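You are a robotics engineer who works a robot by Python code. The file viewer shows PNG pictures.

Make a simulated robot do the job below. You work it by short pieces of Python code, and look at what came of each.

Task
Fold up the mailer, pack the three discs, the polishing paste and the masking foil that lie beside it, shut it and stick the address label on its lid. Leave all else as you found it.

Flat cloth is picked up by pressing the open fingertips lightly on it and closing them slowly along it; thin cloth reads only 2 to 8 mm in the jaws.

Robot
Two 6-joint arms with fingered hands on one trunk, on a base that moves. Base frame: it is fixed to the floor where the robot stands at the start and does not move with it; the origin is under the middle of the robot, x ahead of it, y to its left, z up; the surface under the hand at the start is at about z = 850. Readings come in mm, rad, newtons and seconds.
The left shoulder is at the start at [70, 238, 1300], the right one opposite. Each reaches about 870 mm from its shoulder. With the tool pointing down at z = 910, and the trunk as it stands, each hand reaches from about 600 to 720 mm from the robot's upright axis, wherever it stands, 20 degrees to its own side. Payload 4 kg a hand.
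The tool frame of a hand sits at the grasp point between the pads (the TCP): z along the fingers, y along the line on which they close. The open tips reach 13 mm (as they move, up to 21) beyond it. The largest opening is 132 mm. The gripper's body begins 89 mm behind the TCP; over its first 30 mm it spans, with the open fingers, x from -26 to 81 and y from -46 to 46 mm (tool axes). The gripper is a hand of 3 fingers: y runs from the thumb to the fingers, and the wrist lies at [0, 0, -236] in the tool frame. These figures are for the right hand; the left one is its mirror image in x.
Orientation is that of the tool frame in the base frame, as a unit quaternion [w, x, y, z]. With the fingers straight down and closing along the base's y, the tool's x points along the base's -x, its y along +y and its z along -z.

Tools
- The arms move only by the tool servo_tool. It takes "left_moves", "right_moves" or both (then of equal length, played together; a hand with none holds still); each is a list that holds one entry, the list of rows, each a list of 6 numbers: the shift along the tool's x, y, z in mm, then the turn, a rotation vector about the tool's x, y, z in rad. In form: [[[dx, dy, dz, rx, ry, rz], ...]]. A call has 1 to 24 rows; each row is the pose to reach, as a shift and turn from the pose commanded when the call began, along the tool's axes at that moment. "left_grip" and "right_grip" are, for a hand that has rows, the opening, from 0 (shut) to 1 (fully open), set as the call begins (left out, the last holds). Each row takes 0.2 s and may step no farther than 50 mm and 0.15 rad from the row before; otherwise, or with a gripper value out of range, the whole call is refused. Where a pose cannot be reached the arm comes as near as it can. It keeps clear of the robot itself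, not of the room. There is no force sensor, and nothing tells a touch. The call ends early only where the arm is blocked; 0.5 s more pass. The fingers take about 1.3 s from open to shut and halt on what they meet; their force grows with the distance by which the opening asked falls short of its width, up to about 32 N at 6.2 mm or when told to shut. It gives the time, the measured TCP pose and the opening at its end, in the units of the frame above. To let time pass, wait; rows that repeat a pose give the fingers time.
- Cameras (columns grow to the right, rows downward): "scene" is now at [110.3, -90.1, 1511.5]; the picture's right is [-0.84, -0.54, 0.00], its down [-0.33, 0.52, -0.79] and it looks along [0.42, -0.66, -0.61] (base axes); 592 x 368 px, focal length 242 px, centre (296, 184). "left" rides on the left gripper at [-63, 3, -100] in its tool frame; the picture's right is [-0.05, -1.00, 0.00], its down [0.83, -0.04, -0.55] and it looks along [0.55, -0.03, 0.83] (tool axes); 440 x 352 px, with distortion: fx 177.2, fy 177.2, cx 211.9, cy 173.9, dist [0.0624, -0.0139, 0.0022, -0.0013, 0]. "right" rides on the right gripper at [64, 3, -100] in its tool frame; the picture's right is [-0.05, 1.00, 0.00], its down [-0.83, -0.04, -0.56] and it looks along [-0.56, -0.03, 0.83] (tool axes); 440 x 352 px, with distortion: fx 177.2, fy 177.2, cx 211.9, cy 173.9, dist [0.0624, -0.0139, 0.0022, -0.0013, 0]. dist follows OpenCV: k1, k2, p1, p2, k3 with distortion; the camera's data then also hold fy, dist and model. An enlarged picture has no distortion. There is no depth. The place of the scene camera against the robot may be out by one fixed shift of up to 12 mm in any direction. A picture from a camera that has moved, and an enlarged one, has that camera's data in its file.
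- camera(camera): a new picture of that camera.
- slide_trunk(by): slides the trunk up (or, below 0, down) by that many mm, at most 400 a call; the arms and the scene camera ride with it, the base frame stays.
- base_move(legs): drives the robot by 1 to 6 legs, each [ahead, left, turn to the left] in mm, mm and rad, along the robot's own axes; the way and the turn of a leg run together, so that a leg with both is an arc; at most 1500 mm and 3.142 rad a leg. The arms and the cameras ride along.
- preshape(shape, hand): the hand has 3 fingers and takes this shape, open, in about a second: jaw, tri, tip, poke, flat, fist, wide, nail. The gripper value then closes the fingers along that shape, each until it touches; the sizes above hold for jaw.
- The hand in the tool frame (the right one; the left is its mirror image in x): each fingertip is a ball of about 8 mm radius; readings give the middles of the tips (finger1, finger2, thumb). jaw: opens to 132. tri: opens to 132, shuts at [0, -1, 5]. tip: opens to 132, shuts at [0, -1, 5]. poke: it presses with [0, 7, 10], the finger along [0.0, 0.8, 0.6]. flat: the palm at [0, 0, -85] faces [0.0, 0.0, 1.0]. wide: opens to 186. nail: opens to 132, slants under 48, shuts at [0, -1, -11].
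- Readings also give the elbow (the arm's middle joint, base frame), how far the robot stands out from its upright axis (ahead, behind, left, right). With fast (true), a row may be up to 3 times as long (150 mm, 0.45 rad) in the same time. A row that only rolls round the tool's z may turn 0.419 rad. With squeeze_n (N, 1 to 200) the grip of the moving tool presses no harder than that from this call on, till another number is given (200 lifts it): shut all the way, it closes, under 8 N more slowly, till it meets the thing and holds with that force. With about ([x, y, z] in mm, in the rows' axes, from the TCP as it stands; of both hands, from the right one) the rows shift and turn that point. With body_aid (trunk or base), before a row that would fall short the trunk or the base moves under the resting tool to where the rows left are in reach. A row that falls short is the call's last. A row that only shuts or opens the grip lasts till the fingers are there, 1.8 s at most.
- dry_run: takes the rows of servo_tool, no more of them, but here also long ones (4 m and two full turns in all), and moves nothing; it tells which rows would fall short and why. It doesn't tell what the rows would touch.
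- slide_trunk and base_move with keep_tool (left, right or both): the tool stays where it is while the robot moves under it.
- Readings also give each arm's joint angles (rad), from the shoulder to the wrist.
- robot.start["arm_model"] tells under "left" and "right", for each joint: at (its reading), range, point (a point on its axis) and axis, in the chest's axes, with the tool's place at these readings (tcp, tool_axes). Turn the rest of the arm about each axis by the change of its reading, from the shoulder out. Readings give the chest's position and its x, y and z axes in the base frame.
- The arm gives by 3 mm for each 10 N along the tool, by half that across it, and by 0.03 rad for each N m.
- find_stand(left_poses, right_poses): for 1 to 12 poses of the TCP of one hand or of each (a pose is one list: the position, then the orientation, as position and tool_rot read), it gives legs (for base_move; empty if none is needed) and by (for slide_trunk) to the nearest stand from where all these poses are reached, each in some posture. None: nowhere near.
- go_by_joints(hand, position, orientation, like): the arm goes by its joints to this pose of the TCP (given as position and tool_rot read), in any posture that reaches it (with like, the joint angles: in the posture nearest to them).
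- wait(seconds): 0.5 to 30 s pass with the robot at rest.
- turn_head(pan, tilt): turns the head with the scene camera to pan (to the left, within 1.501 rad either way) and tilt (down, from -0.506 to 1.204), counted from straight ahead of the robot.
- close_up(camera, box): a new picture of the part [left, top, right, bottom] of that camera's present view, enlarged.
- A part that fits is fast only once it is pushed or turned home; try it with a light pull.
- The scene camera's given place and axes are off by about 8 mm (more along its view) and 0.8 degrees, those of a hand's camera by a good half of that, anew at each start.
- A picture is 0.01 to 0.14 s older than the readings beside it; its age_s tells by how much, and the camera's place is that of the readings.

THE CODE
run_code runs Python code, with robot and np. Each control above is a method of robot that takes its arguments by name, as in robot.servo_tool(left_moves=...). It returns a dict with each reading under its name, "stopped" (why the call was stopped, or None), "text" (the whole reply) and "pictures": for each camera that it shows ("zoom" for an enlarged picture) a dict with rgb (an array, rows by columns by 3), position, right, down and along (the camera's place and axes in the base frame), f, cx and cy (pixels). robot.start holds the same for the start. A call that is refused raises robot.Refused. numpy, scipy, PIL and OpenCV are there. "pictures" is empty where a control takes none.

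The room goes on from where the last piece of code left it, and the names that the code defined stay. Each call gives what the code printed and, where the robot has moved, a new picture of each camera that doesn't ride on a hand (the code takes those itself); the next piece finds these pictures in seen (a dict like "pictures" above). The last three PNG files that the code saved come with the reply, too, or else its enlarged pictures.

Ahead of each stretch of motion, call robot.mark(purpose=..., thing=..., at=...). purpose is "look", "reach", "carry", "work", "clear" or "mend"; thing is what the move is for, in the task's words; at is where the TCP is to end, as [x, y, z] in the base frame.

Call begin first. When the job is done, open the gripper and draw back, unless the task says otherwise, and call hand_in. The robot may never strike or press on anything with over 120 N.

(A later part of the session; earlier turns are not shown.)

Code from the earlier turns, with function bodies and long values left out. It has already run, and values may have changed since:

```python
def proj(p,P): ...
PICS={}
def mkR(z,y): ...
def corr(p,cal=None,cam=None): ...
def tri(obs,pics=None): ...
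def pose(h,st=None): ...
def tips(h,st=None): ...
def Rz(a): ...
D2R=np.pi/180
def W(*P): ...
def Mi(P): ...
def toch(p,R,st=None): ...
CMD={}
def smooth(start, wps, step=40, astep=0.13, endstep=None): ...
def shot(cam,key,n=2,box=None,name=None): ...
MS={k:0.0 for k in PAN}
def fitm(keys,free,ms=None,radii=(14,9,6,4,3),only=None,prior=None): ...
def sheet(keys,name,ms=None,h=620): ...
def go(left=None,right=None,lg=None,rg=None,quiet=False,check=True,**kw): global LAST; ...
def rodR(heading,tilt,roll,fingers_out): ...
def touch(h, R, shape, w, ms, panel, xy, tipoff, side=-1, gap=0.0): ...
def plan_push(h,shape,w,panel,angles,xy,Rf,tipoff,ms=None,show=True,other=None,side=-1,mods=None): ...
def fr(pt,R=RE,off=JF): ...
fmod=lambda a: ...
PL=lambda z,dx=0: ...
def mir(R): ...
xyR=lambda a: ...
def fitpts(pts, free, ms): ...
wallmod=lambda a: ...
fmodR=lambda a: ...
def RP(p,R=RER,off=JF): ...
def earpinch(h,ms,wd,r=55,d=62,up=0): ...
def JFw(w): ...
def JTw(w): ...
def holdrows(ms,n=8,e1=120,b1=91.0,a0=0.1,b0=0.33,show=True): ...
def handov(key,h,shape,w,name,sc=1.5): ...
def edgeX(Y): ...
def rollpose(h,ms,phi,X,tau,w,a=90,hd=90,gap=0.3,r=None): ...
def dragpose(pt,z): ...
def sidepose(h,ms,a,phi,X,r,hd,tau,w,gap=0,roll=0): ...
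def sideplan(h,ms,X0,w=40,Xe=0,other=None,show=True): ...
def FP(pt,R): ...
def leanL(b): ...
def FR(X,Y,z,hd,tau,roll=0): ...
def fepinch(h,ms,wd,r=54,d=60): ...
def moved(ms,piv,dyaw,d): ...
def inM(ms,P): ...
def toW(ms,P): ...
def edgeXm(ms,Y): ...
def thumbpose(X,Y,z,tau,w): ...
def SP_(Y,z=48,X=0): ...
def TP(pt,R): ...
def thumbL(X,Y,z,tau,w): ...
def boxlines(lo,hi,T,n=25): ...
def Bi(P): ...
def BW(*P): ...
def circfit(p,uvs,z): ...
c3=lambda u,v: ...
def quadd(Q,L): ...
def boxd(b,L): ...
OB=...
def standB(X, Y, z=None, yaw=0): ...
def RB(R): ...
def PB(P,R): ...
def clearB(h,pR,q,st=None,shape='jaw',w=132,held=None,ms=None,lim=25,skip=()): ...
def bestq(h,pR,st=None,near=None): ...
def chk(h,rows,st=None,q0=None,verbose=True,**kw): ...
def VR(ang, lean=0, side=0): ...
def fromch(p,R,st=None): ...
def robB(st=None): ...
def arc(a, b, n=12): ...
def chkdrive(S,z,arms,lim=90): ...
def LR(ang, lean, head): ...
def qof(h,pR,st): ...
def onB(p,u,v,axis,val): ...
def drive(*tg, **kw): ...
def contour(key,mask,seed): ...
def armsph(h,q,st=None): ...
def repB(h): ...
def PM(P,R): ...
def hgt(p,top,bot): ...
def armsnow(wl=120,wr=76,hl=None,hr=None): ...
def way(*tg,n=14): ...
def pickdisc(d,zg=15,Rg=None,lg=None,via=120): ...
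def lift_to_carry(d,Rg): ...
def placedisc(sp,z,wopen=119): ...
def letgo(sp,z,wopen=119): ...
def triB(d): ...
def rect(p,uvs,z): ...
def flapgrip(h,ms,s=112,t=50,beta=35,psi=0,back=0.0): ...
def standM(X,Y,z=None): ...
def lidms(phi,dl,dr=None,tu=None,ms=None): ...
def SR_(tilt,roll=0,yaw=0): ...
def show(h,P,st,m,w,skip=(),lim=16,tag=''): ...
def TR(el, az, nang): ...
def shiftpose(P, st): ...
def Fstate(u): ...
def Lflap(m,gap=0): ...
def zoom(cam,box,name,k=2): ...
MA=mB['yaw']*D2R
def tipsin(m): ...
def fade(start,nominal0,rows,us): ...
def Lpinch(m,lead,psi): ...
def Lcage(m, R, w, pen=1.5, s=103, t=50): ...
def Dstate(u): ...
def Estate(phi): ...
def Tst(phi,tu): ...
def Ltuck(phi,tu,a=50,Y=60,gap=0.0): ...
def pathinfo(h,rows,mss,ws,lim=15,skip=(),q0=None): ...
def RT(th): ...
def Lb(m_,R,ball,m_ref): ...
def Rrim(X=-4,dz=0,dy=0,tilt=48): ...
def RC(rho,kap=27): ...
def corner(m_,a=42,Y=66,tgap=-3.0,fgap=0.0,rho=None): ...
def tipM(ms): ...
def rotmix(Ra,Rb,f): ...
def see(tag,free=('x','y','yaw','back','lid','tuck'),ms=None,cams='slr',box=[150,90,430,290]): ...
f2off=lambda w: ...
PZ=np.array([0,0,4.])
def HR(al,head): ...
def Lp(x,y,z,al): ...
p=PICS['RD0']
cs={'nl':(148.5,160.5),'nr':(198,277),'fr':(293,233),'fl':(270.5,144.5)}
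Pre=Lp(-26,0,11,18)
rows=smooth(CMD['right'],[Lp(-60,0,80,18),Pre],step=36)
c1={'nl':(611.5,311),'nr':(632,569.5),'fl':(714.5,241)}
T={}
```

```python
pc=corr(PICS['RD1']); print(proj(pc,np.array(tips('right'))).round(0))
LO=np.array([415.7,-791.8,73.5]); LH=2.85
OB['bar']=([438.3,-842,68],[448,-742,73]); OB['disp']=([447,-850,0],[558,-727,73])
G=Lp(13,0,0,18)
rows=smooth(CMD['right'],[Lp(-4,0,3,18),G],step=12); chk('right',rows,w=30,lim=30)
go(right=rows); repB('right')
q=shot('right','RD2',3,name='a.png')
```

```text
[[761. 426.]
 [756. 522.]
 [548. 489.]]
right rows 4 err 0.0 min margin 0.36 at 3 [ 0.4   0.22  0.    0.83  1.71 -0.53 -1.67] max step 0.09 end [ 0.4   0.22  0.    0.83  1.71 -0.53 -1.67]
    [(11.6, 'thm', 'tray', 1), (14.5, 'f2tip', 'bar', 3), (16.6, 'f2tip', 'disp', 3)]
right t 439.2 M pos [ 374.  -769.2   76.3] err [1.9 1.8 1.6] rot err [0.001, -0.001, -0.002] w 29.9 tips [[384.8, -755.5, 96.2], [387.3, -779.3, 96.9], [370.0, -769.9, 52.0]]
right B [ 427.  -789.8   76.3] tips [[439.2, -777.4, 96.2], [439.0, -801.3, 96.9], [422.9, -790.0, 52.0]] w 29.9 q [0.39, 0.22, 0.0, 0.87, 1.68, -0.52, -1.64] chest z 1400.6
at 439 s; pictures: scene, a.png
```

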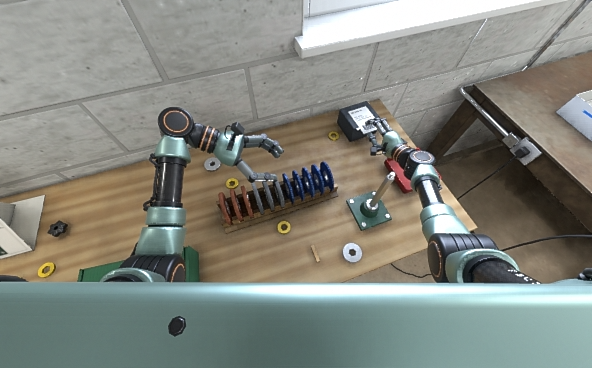

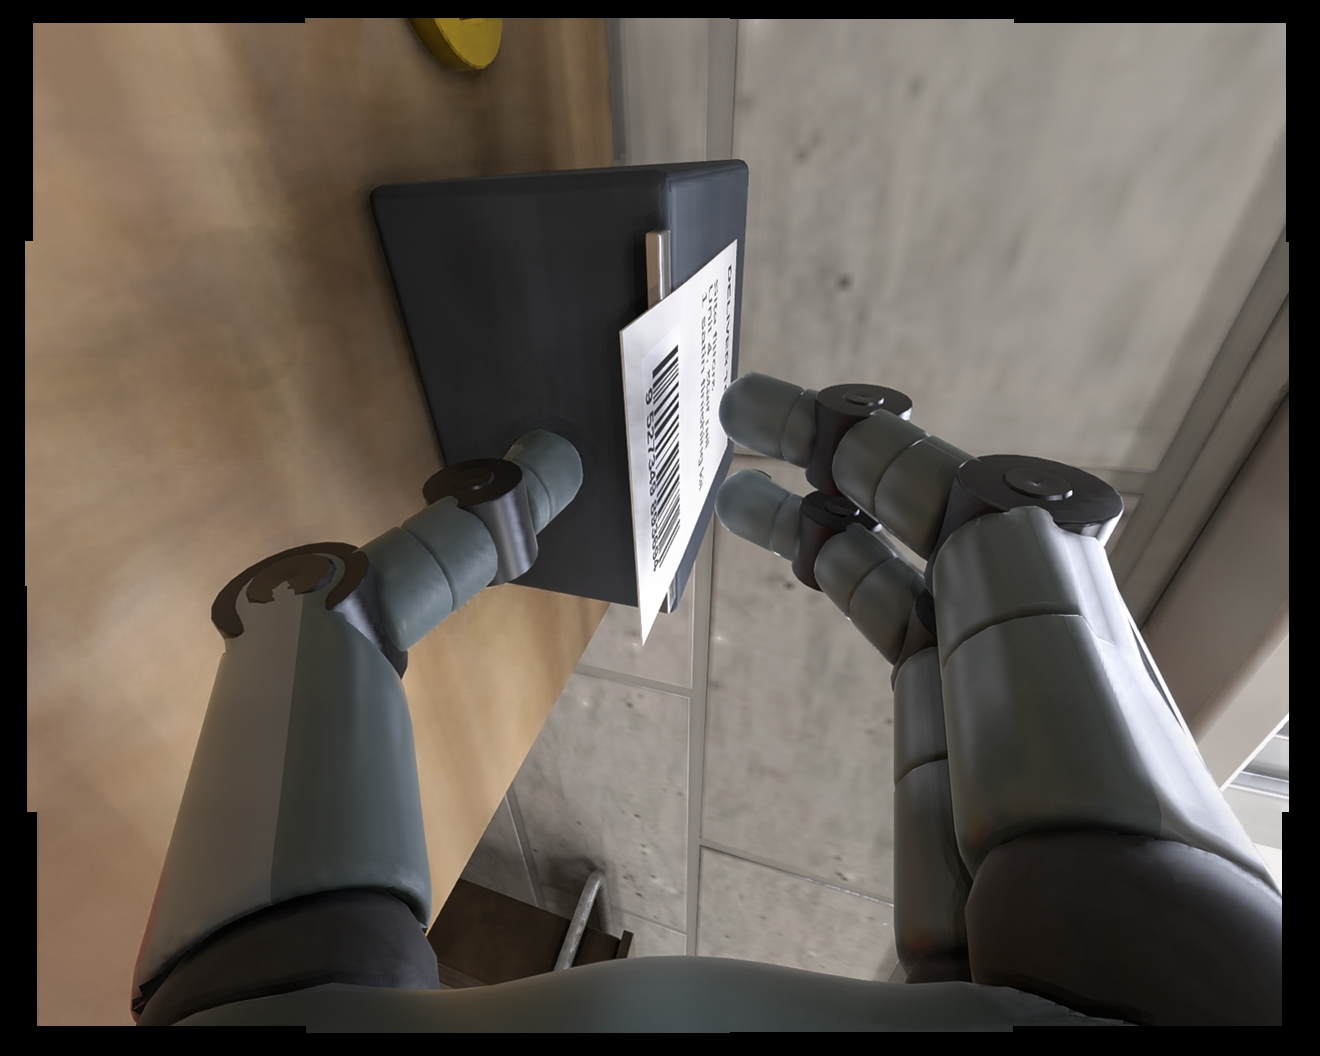

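```python
go(right=[CMD['right']],rg=0,squeeze_n=8); repB('right')
P=pose('right'); print(((np.array(tips('right'))-P[0])@P[1]).round(1))
q=shot('right','RD3',3,name='a.png')
q=shot('scene','SD3',6,box=[330,95,410,155],name='b.png')
```

```text
right t 441.2 M pos [ 373.9 -768.6   76.2] err [1.7 2.4 1.5] rot err [0.002, -0.004, -0.003] w 0.0 tips [[378.4, -756.4, 80.2], [381.9, -778.9, 79.6], [375.2, -769.2, 67.7]]
right B [ 426.9 -789.2   76.2] tips [[432.8, -777.6, 80.2], [433.7, -800.4, 79.6], [428.1, -789.9, 67.7]] w 0.0 q [0.39, 0.22, 0.0, 0.87, 1.69, -0.52, -1.64] chest z 1400.7
[[ 11.3   5.8   4.9]
 [-11.5   5.2   4.9]
 [ -0.8  -7.7   3.7]]
at 441 s; pictures: scene, a.png, b.png
```

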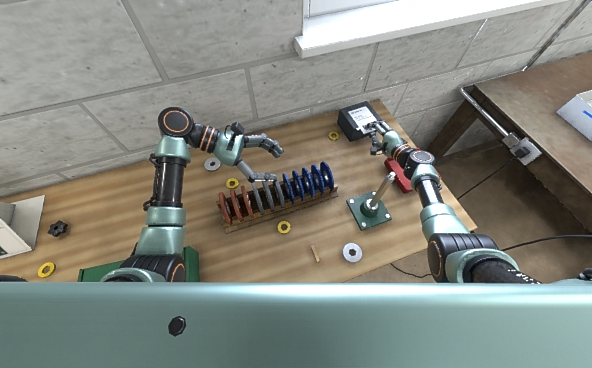

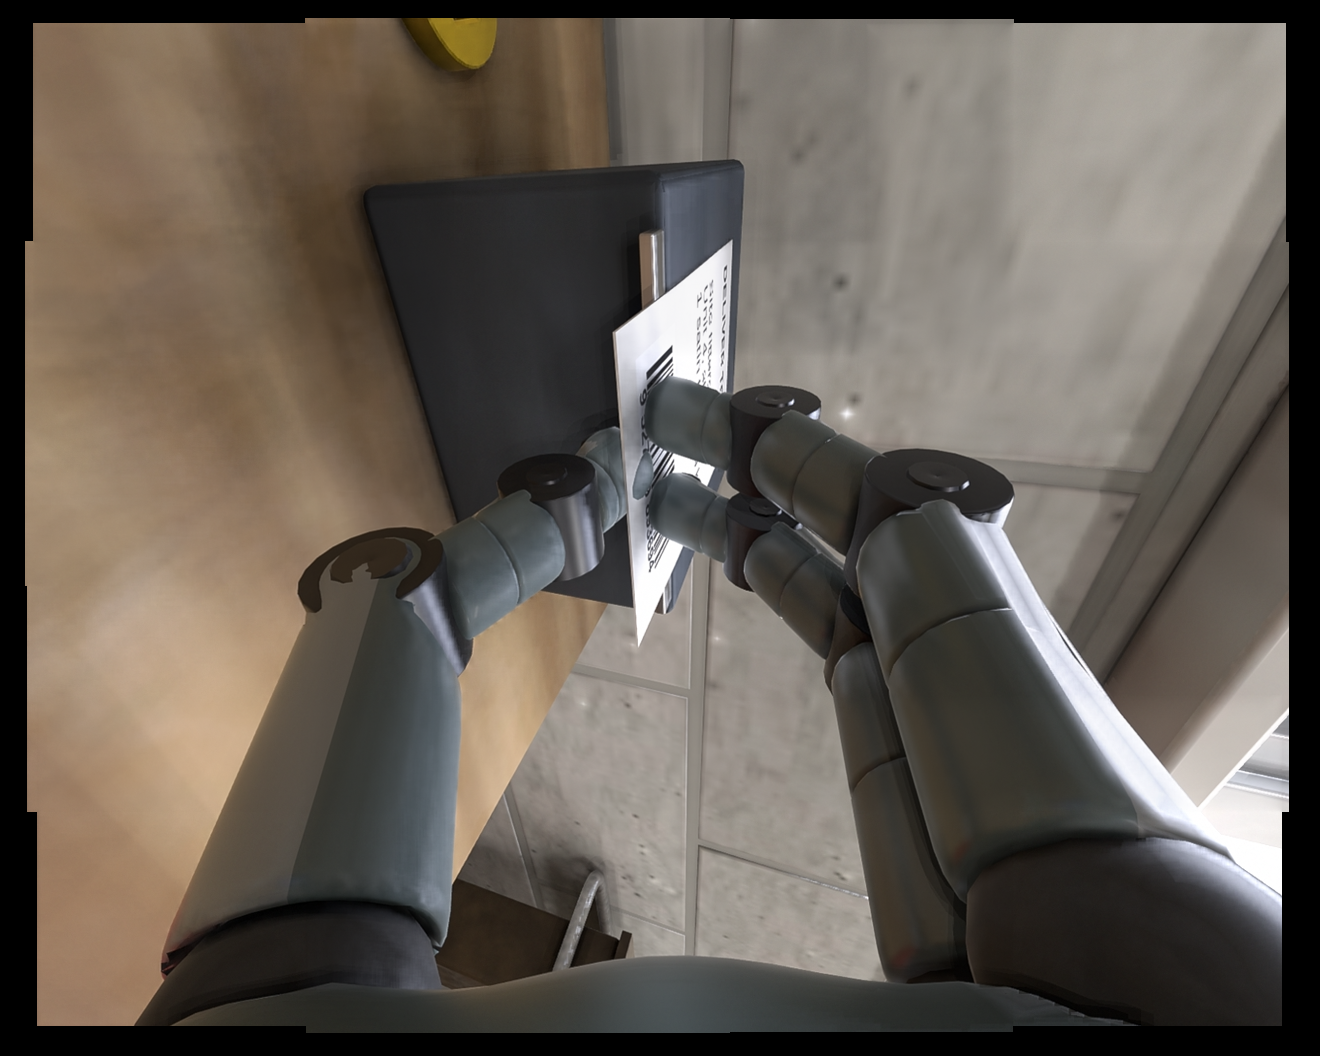

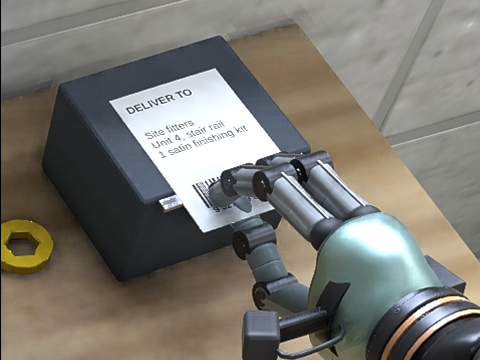

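```python
robot.mark(purpose='work',thing='address label',at=[float(x) for x in Lp(9,0,6,18)[0]])
go(right=[Lp(11,0,3,18),Lp(9,0,6,18)]); repB('right')
P=pose('right'); print(((np.array(tips('right'))-P[0])@P[1]).round(1))
q=shot('right','RD4',3,name='a.png')
q=shot('scene','SD4',6,box=[330,95,410,155],name='b.png')
```

```text
right t 442.2 M pos [ 367.1 -770.9   81.6] err [-1.   0.8  0.9] rot err [0.002, -0.004, -0.003] w 0.0 tips [[372.9, -758.6, 85.7], [375.2, -781.2, 85.0], [367.4, -771.5, 72.9]]
right B [ 419.9 -790.6   81.6] tips [[427.1, -779.1, 85.7], [426.7, -801.8, 85.0], [420.1, -791.2, 72.9]] w 0.0 q [0.36, 0.22, 0.0, 0.92, 1.64, -0.52, -1.58] chest z 1399.5
[[ 11.2   6.2   6.1]
 [-11.5   5.2   4.9]
 [ -0.6  -8.2   2.8]]
at 442 s; pictures: scene, a.png, b.png
```

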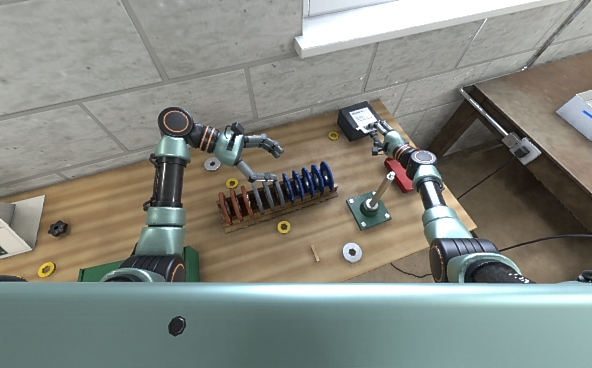

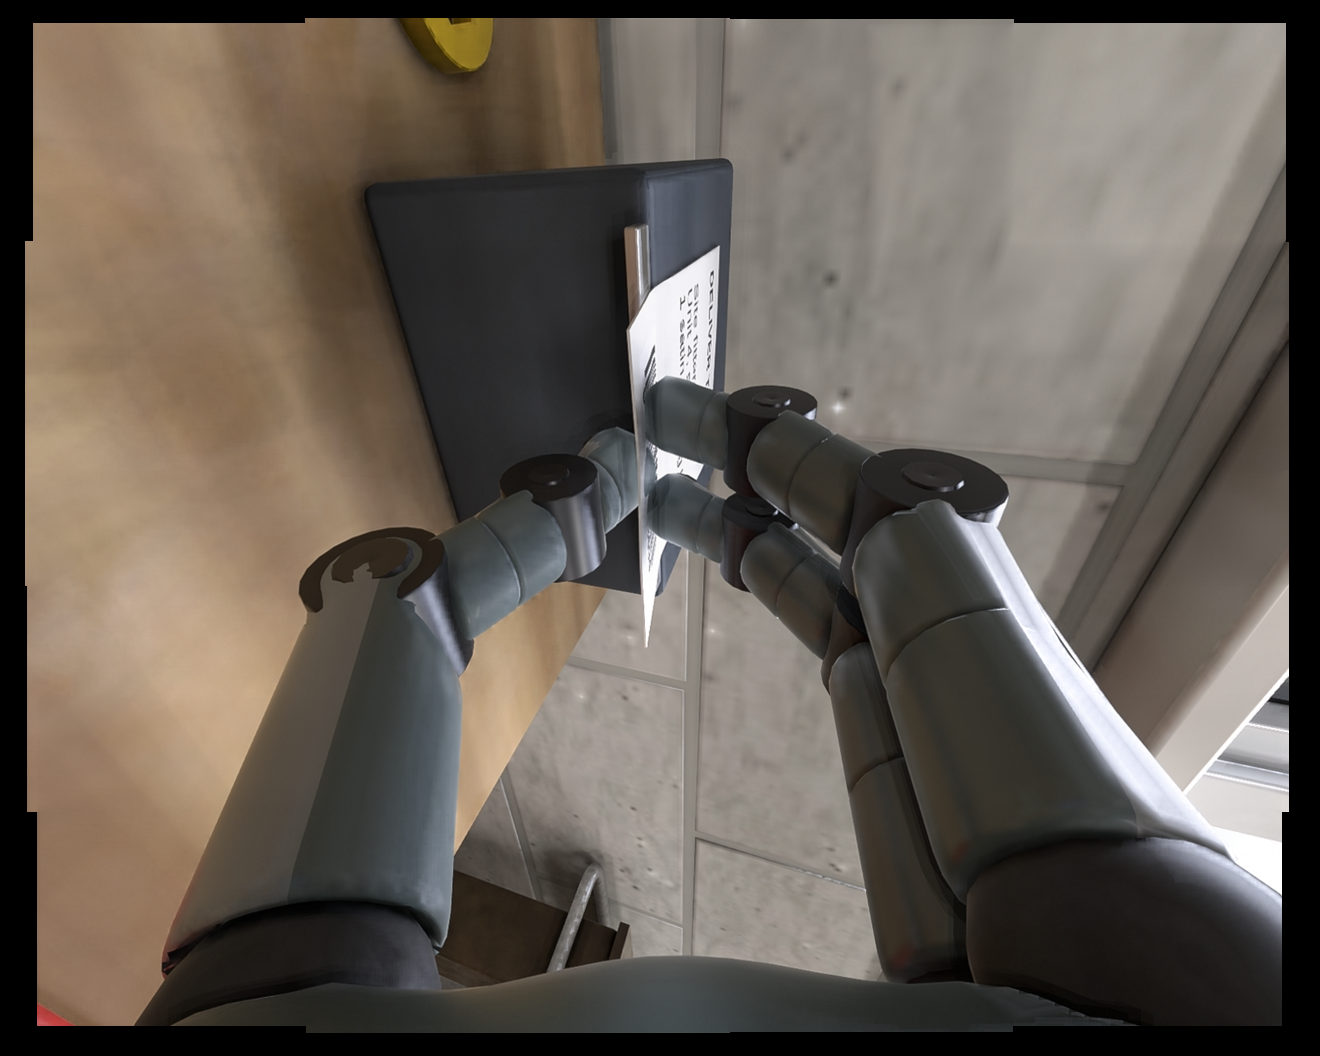

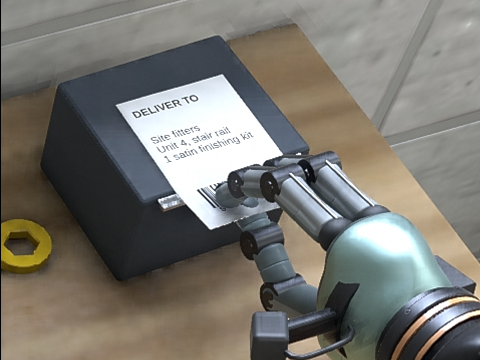

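```python
Tr=Lp(-70,0,212,18)
rows=smooth(CMD['right'],[Lp(0,0,20,18),Lp(-25,0,80,18),Tr],step=26); chk('right',rows,w=1,lim=70)
robot.mark(purpose='carry',thing='address label',at=[float(x) for x in W(-42,-17,115)])
go(right=rows); repB('right')
P=pose('right'); print(((np.array(tips('right'))-P[0])@P[1]).round(1))
q=shot('right','RD5',3,name='a.png')
q=shot('scene','SD5',6,box=[360,50,480,150],name='b.png')
q=shot('left','LD5',3,name='c.png')
```

```text
right rows 9 err 0.0 min margin 0.39 at 0 [ 0.3   0.25  0.    1.06  1.52 -0.52 -1.41] max step 0.17 end [ 0.09  0.6   0.    1.83  1.02 -0.66 -0.4 ]
    [(26.0, 'thtip', 'bar', 0), (33.5, 'thtip', 'disp', 0), (34.4, 'thm', 'tray', 0), (61.1, 'fore60', 'spindle', 0), (65.8, 'thm', 'table', 0)]
right t 444.5 M pos [ 290.3 -782.5  287. ] err [-0.   2.3  0.3] rot err [0.001, 0.001, -0.004] w 0.0 tips [[294.0, -770.7, 290.7], [299.0, -793.5, 290.1], [290.5, -783.1, 278.3]]
right B [ 342.2 -793.2  287. ] tips [[347.3, -781.9, 290.7], [349.6, -805.1, 290.1], [342.4, -793.8, 278.3]] w 0.0 q [0.08, 0.6, 0.0, 1.85, 1.0, -0.66, -0.37] chest z 1400.6
[[ 11.1   5.2   4.2]
 [-12.2   5.1   5.5]
 [ -0.6  -8.2   2.8]]
at 444 s; pictures: scene, a.png, b.png, c.png
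```

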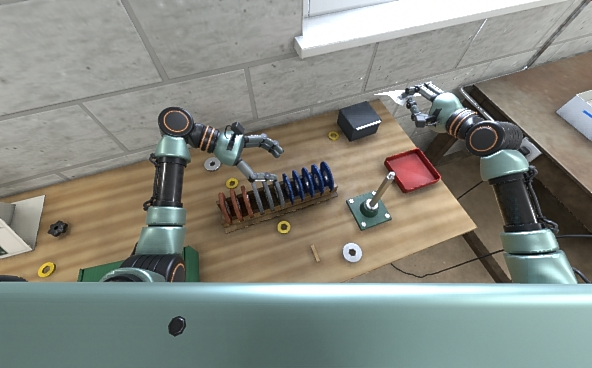

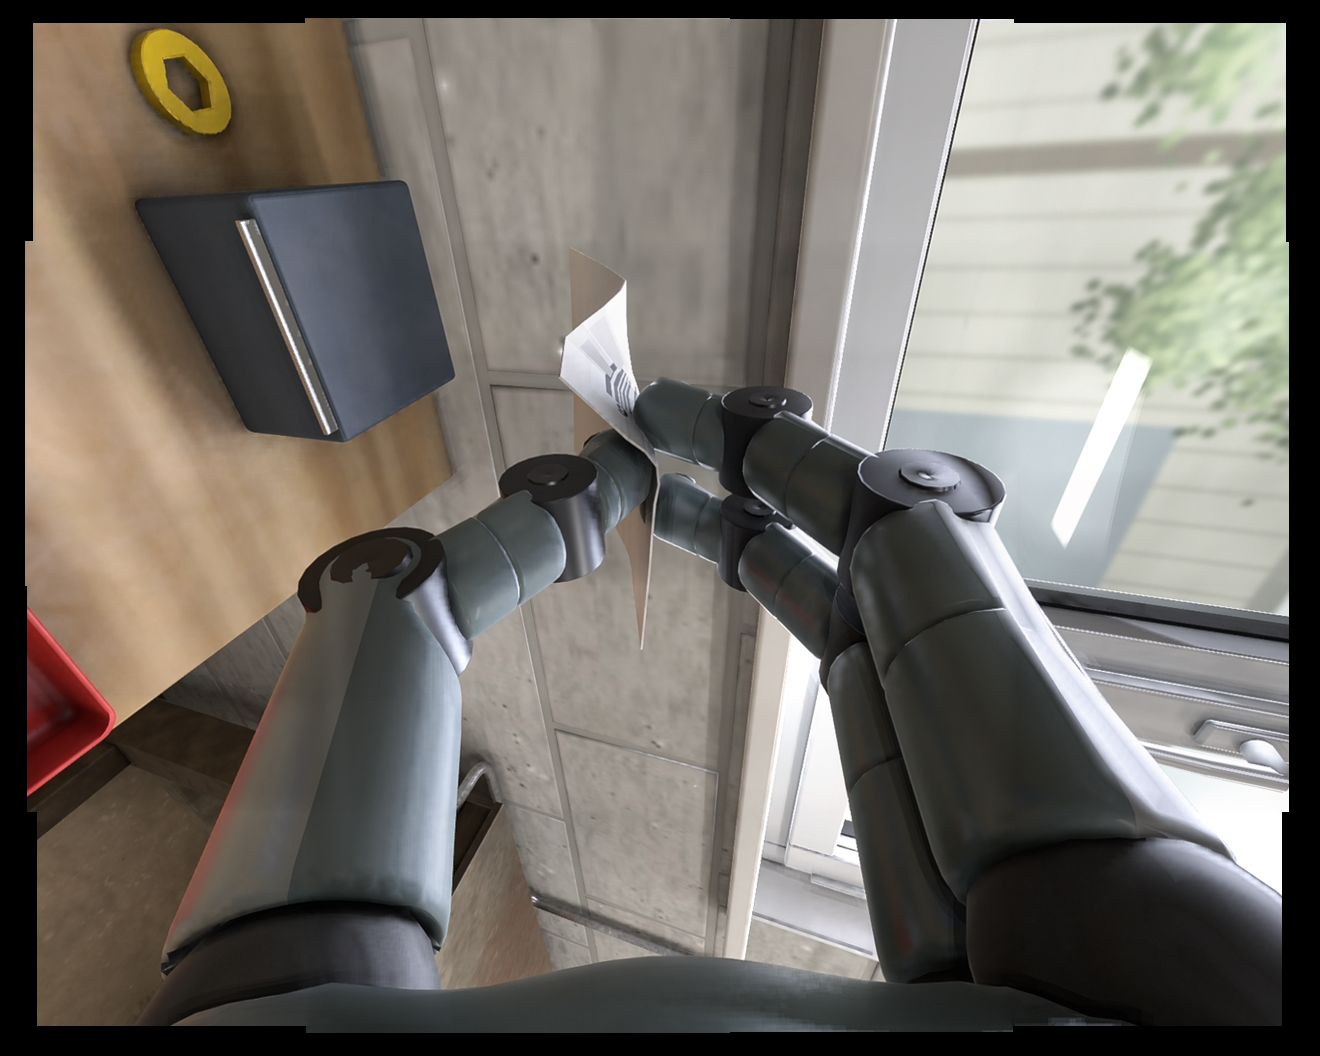

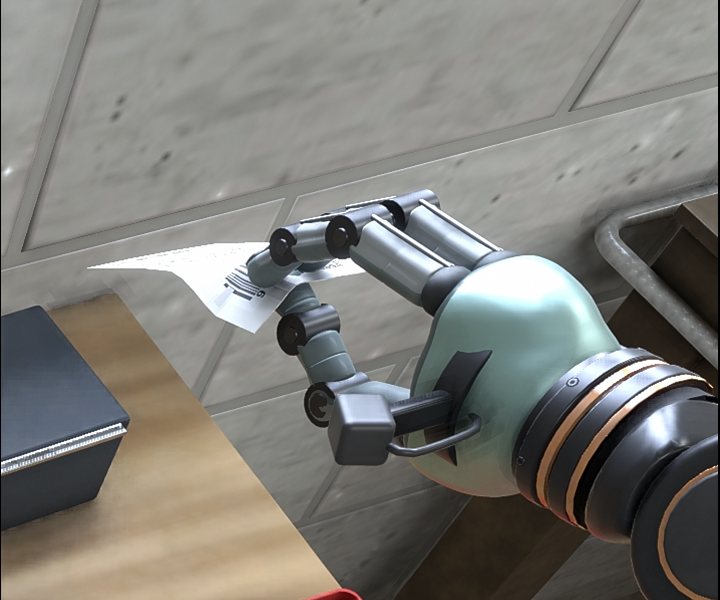

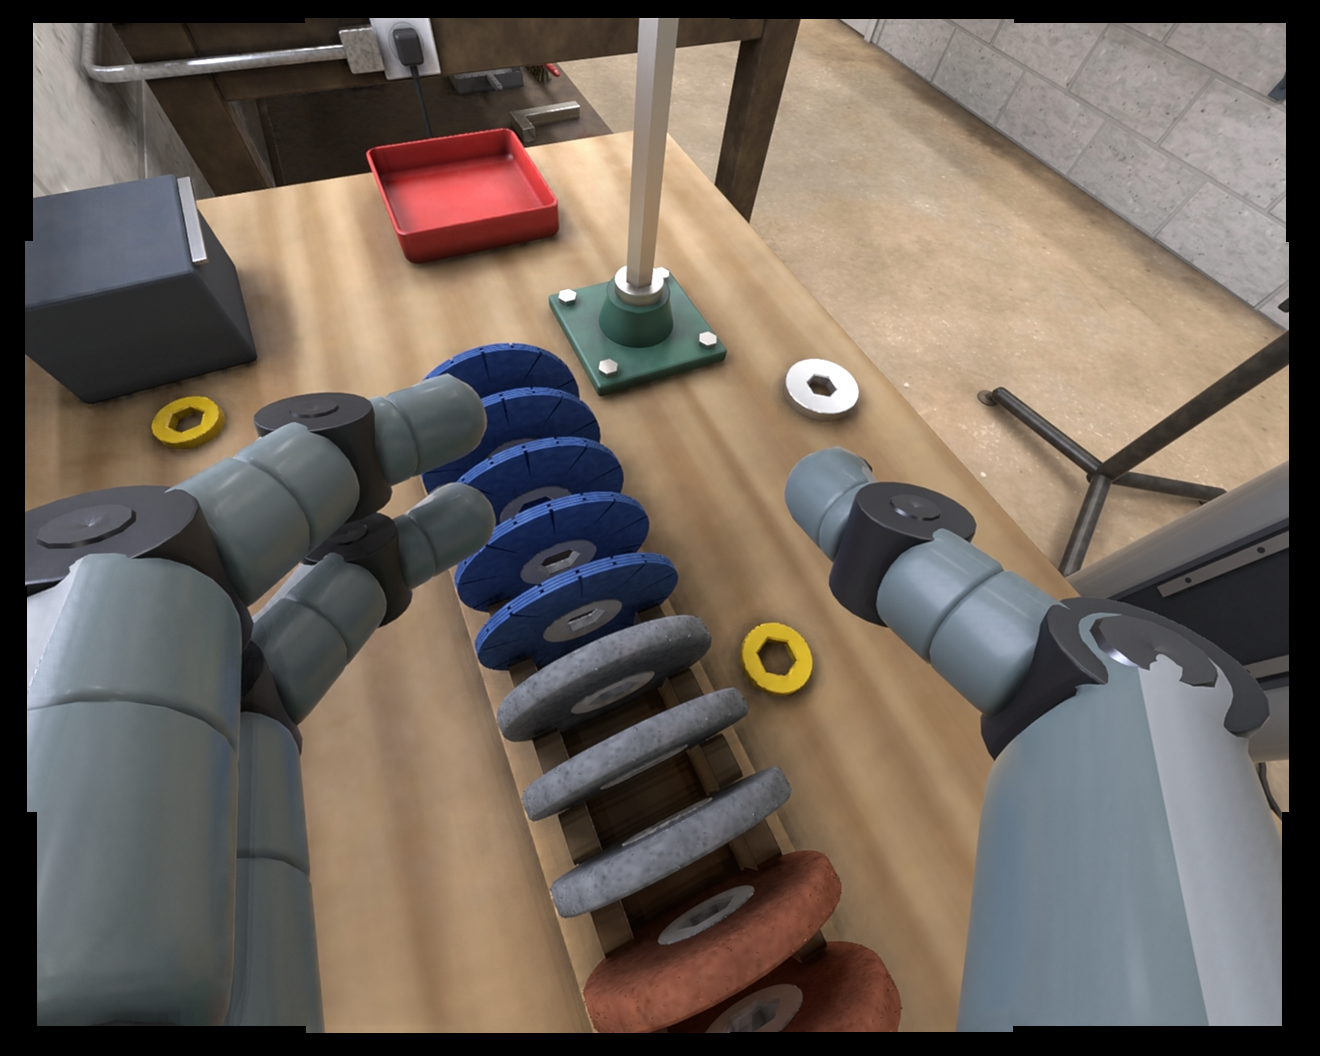

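```python
P=pose('right')
obs={'fl':((570,248),(87,268)),'mid':((626,281),(172,271)),'v1':((565,338),(218,317)),'nl':((561,375),(254,333))}
for k,(a,b) in obs.items():
    X,e=tri({'RD5':a,'SD5':b}); print(k,e,'B rel',((Bi(X)-Bi(P[0]+P[1]@PZ))@Rz(LH*D2R)).round(1),'tool',((X-P[0])@P[1]).round(1))
zoom('right',[160,60,260,230],'a.png',k=2)
zoom('scene',[370,75,430,120],'b.png',k=2)
```

```text
fl [1.5, 1.5] B rel [ 86.5  34.7 -53.6] tool [ 34.9 -24.3 102.8]
mid [1.6, 1.6] B rel [ 36.2  33.2 -16.1] tool [33.3 -4.2 43.3]
v1 [1.7, 1.7] B rel [  5.3  27.6 -19.4] tool [ 27.6 -16.9  14.9]
nl [1.7, 1.7] B rel [-16.2  27.4 -10.4] tool [ 27.3 -15.   -8.3]
at 444 s; pictures: a.png, b.png
```

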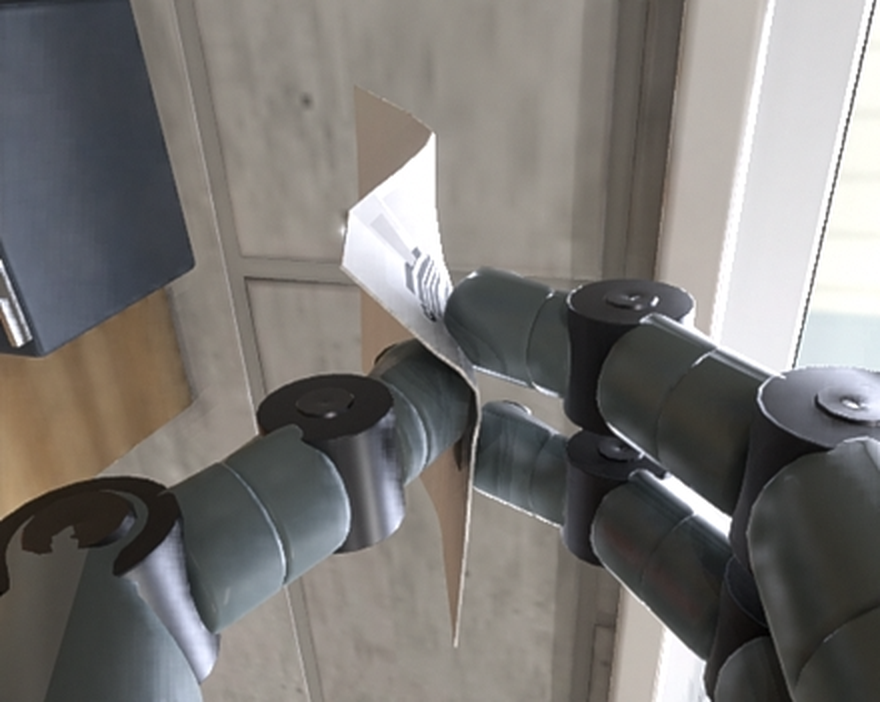

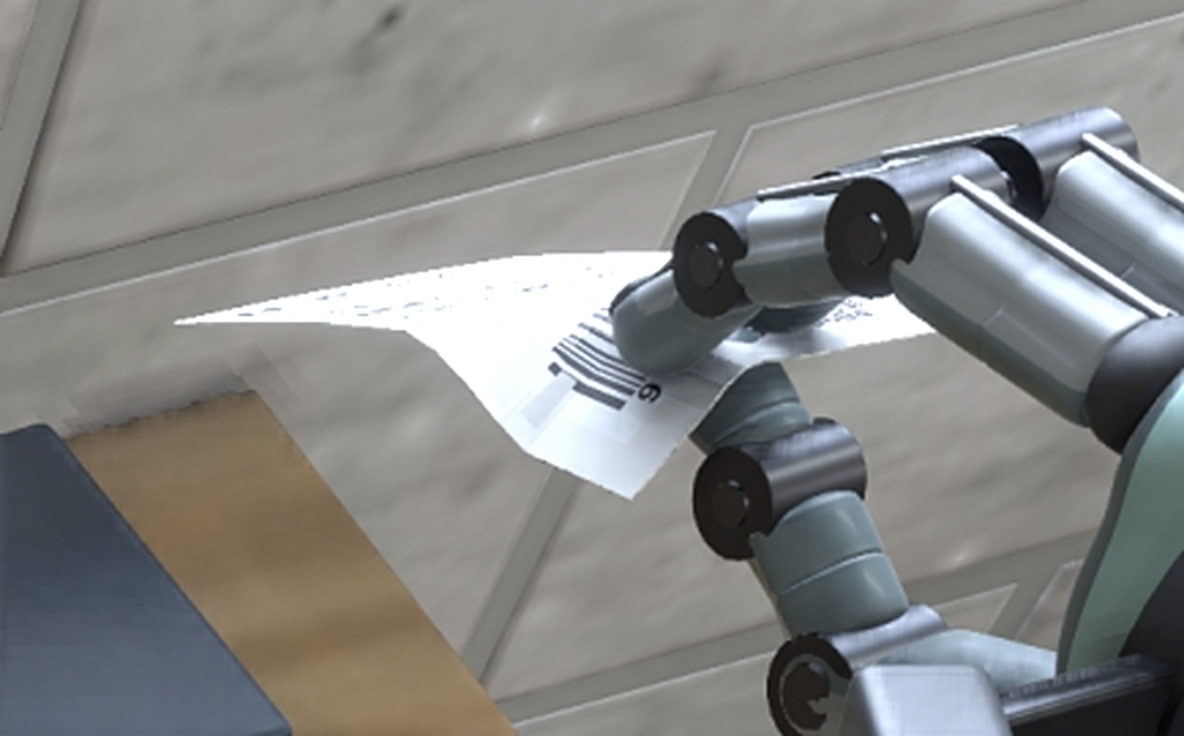

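```python
ZL=84.5; YC=-17.
def Rp(X,h,al,Y=YC,head=0):
    R=HR(al,head); return PM(np.array([X,Y,ZL+h])-R@PZ,R)
def LRot(el,gam):
    # left hand pointing along heading gam (box frame), elevation el down, camera up
    z=np.array([np.cos(gam*D2R)*np.cos(el*D2R),np.sin(gam*D2R)*np.cos(el*D2R),-np.sin(el*D2R)]); y=np.array([-np.sin(gam*D2R),np.cos(gam*D2R),0]); return mkR(z,y)
F2S=np.array([12,1,4.])
def Lq(X,Y,h,el,gam):
    R=LRot(el,gam); return PM(np.array([X,Y,ZL+8.2+h])-R@F2S,R)
print((Rz(MA).T@pose('left')[1]).round(2)); print(LRot(27,-90).round(2))
RPs=[Rp(-28,100,18),Rp(-29,54,18),Rp(-40,25,28),Rp(-75,35,28)]
out=[]
for yaw in (-25,-30,-35,-40,-45,-50):
  for X in range(-420,-139,35):
    for Y in range(150,480,20):
        st=standB(X,Y,1400,yaw); g=[qof('right',P,st) for P in RPs]; mr=min(x[0] for x in g)
        if mr<0.08: continue
        best=None
        for el in (25,32):
            for gam in (-90,-105,-120,-135):
                gl=[qof('left',Lq(42,YC+8,h,el,gam),st) for h in (0,50)]; ml=min(x[0] for x in gl)
                if best is None or ml>best[0]: best=(ml,el,gam,gl[0][1])
        if best[0]>0.05: out.append((round(min(mr,best[0]),2),X,Y,yaw,best[1],best[2],g[2][1].round(2),best[3].round(2)))
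for yaw in (-25,-30,-35,-40,-45,-50):
    for o in sorted([o for o in out if o[3]==yaw],key=lambda o:-o[0])[:4]: print(o)
```

```text
[[ 0.14  0.94 -0.3 ]
 [ 0.44 -0.33 -0.84]
 [-0.89 -0.02 -0.46]]
[[-0.    1.    0.  ]
 [ 0.45  0.   -0.89]
 [-0.89  0.   -0.45]]
(np.float64(0.09), -175, 470, -50, 25, -135, array([-0.1 , -0.02,  0.  ,  1.75,  0.85, -0.92, -1.04]), array([ 0.76, -0.08,  0.  ,  0.46,  1.11, -1.39, -0.3 ]))
at 444 s; pictures: none, as the robot has not moved
```

```python
DB=[Rp(23,8,87,YC+16),Rp(-23,8,87,YC+16),Rp(23,8,87,YC-16),Rp(-23,8,87,YC-16),Rp(-60,60,55)]
out=[]
for yaw in (-10,-15,-20,-25,-30):
  for X in range(-560,-279,35):
    for Y in range(200,480,25):
        st=standB(X,Y,1400,yaw); g=[qof('right',P,st) for P in RPs+DB]; mr=min(x[0] for x in g)
        if mr<0.12: continue
        q6=min(-x[1][5] for x in g)
        out.append((round(mr,2),round(q6,2),X,Y,yaw,g[2][1].round(2),g[4][1].round(2)))
for yaw in (-10,-15,-20,-25,-30):
    o=[o for o in out if o[4]==yaw and o[1]>0.3 and o[0]>0.14]
    for x in sorted(o,key=lambda o:o[3]-100*o[1])[:4]: print(x)
```

```text
(np.float64(0.17), np.float64(0.36), -455, 350, -10, array([-0.05,  0.06,  0.  ,  1.69,  0.14, -0.56, -0.09]), array([ 0.98, -0.02,  0.  ,  0.48, -0.01, -1.41, -0.04]))
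(np.float64(0.15), np.float64(0.33), -385, 350, -10, array([-0.27,  0.12,  0.  ,  1.89,  0.15, -0.54, -0.04]), array([ 0.61, -0.  ,  0.  ,  1.14,  0.  , -1.7 , -0.06]))
(np.float64(0.2), np.float64(0.34), -420, 375, -10, array([-0.14,  0.17,  0.  ,  1.77,  0.21, -0.55, -0.04]), array([ 0.78,  0.03,  0.  ,  0.85,  0.03, -1.58, -0.08]))
(np.float64(0.21), np.float64(0.32), -385, 375, -10, array([-0.25,  0.22,  0.  ,  1.86,  0.2 , -0.52,  0.01]), array([ 0.63,  0.05,  0.  ,  1.11,  0.05, -1.69, -0.08]))
(np.float64(0.17), np.float64(0.37), -420, 400, -15, array([-0.05,  0.13,  0.  ,  1.68,  0.35, -0.57, -0.24]), array([ 0.94, -0.02,  0.  ,  0.55, -0.  , -1.44, -0.13]))
(np.float64(0.15), np.float64(0.35), -385, 400, -15, array([-0.16,  0.18,  0.  ,  1.78,  0.36, -0.55, -0.21]), array([ 0.74, -0.01,  0.  ,  0.92,  0.  , -1.61, -0.14]))
(np.float64(0.17), np.float64(0.32), -350, 400, -15, array([-0.27,  0.23,  0.  ,  1.87,  0.36, -0.52, -0.15]), array([ 0.6 ,  0.01,  0.  ,  1.16,  0.02, -1.71, -0.15]))
(np.float64(0.21), np.float64(0.34), -385, 425, -15, array([-0.14,  0.25,  0.  ,  1.75,  0.43, -0.54, -0.2 ]), array([ 0.77,  0.04,  0.  ,  0.86,  0.04, -1.58, -0.17]))
(np.float64(0.19), np.float64(0.4), -385, 450, -20, array([-0.03,  0.2 ,  0.  ,  1.65,  0.55, -0.58, -0.4 ]), array([ 0.95, -0.02,  0.  ,  0.53,  0.  , -1.43, -0.22]))
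(np.float64(0.17), np.float64(0.37), -350, 450, -20, array([-0.13,  0.26,  0.  ,  1.74,  0.58, -0.56, -0.36]), array([ 0.75, -0.  ,  0.  ,  0.9 ,  0.01, -1.6 , -0.23]))
(np.float64(0.18), np.float64(0.32), -315, 450, -20, array([-0.24,  0.33,  0.  ,  1.83,  0.59, -0.51, -0.31]), array([ 0.61,  0.02,  0.  ,  1.14,  0.03, -1.7 , -0.24]))
(np.float64(0.23), np.float64(0.36), -350, 475, -20, array([-0.11,  0.33,  0.  ,  1.7 ,  0.66, -0.54, -0.38]), array([ 0.79,  0.04,  0.  ,  0.82,  0.04, -1.57, -0.26]))
(np.float64(0.15), np.float64(0.45), -350, 475, -25, array([-0.02,  0.2 ,  0.  ,  1.64,  0.68, -0.61, -0.55]), array([ 0.92, -0.06,  0.  ,  0.58, -0.02, -1.46, -0.27]))
(np.float64(0.15), np.float64(0.37), -280, 475, -25, array([-0.22,  0.35,  0.  ,  1.81,  0.76, -0.54, -0.48]), array([ 0.6 , -0.01,  0.  ,  1.15,  0.01, -1.7 , -0.31]))
at 444 s; pictures: none, as the robot has not moved
```

```python
SPl=(-410,368,-10); stP=standB(SPl[0],SPl[1],1400,SPl[2])
for P in RPs+DB: 
    g,q=qof('right',P,stP); print(round(g,2),q.round(2),clearB('right',P,q,stP,w=1,lim=20)[:3])
held=(np.array([[x,y,z] for x in(-38,0,38) for y,z in((-4,45),(-14,75),(-25,103))],float),5)
chkdrive(way(SPl),1400,armsnow(60,1,hr=held),lim=130)
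Pn=fromch(*toch(*pose('right')),stP); print('right after drive M',Mi(Pn[0]).round(0),(Rz(MA).T@Pn[1]).round(2))
Pn=fromch(*toch(*pose('left')),stP); print('left after drive B',Bi(Pn[0]).round(0))
```

```text
0.33 [-0.19  0.19  0.    1.93  0.17 -0.48  0.02] []
0.3 [-0.19  0.16  0.    1.79  0.22 -0.34 -0.07] [(16.4, 'thm', 'lid'), (16.9, 'thm', 'tuck'), (19.5, 'thm', 'front')]
0.3 [-0.18  0.16  0.    1.81  0.19 -0.54 -0.04] [(1.4, 'thm', 'lid'), (1.7, 'thm', 'tuck'), (4.0, 'thm', 'front')]
0.34 [-0.29  0.2   0.    1.93  0.17 -0.55  0.02] [(15.4, 'thd', 'lid'), (15.8, 'thd', 'tuck'), (18.4, 'thd', 'front')]
0.23 [ 0.72  0.02  0.    0.94  0.02 -1.62 -0.07] [(-2.6, 'thtip', 'lid')]
0.17 [ 0.54  0.03  0.    1.25  0.04 -1.74 -0.07] [(-3.3, 'thtip', 'lid')]
0.29 [ 0.74  0.08  0.    0.92  0.07 -1.6  -0.11] [(-2.6, 'thtip', 'lid')]
0.25 [ 0.55  0.1   0.    1.22  0.1  -1.73 -0.09] [(-3.3, 'thtip', 'lid')]
0.32 [ 0.05  0.18  0.    1.95  0.19 -1.39  0.02] []
left [(74.0, 'f2tip', 'wheels', 0), (74.9, 'whouse', 'plac1', 11), (97.2, 'elbow', 'lid', 2), (98.0, 'elbow', 'tuck', 2), (98.6, 'elbow', 'duR', 0), (98.6, 'elbow', 'riR', 0)]
right [(54.0, 'palm', 'spindle', 2), (109.4, 'held', 'wheels', 6)]
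right after drive M [ 23. -51. 288.] [[-0.33  0.29  0.9 ]
 [ 0.94  0.1   0.32]
 [-0.    0.95 -0.31]]
left after drive B [ 57. 341. 213.]
at 444 s; pictures: none, as the robot has not moved
```

```python
SPl=(-412,376,-10)
drive(SPl)
q=shot('scene','SP0',2,name='a.png')
q=shot('right','RP0',2,name='b.png')
```

```text
legs [[-427.7725, 582.3143, 0.1757]] t 448.3 stand [-410.1  386.7   -9.7] chest z 1400.3 []
at 449 s; pictures: scene, a.png, b.png
```

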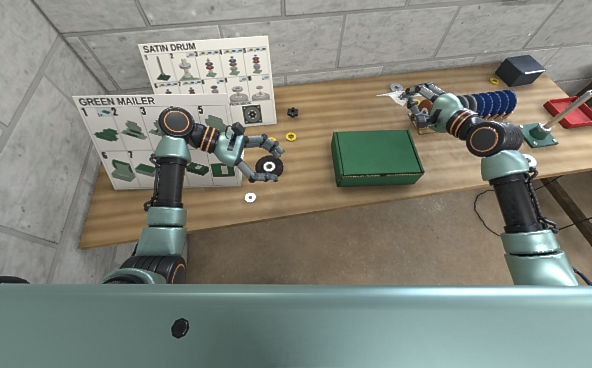

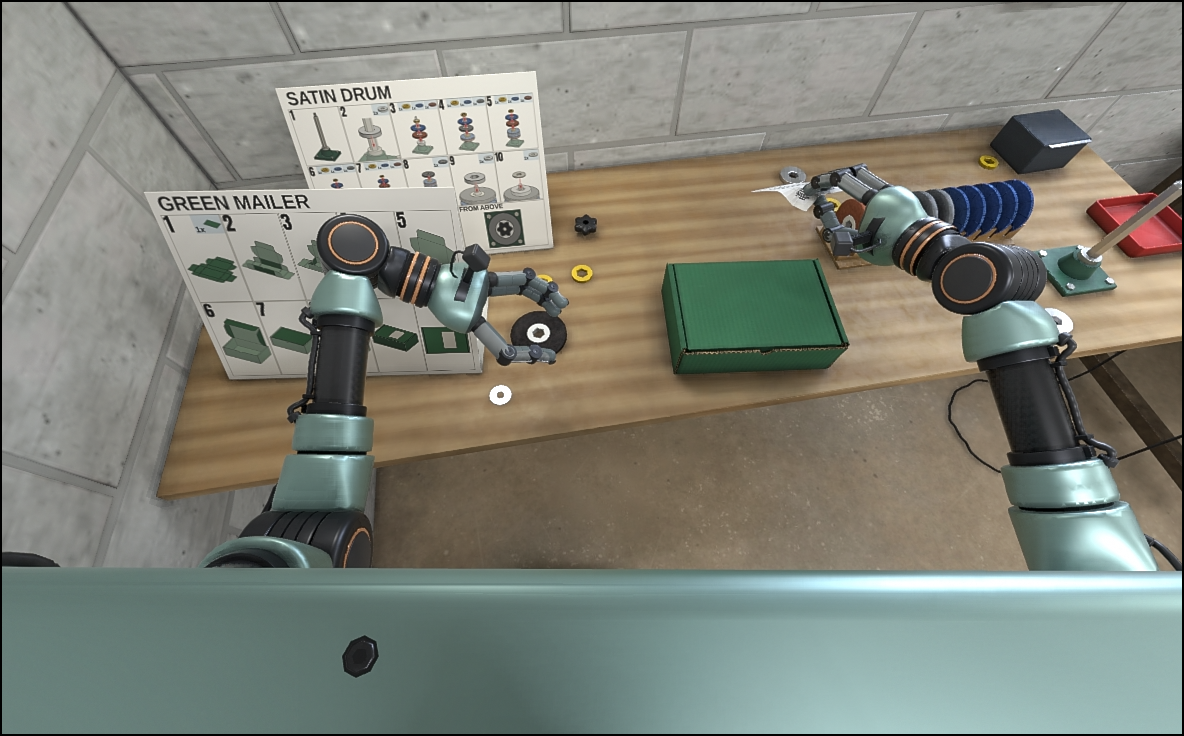

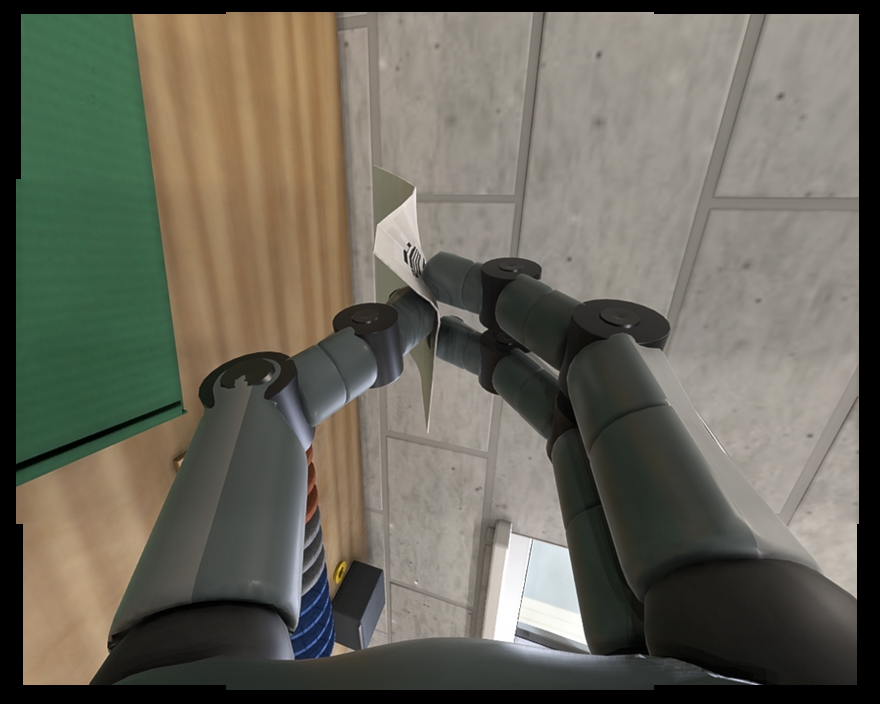

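```python
shot('scene','SP1',4,box=[315,110,445,205])
m=fitm(['SP1','RP0'],['x','y','yaw','lid'],ms=MS); print(m['back']+m['lid']-90)
sheet(['SP1','RP0'],'a.png',ms=m)
```

```text
fit {'x': 415.3, 'y': 153.2, 'yaw': 5.1, 'lid': 88.6} med 0.48
90.25556548824721
at 449 s; pictures: a.png
```

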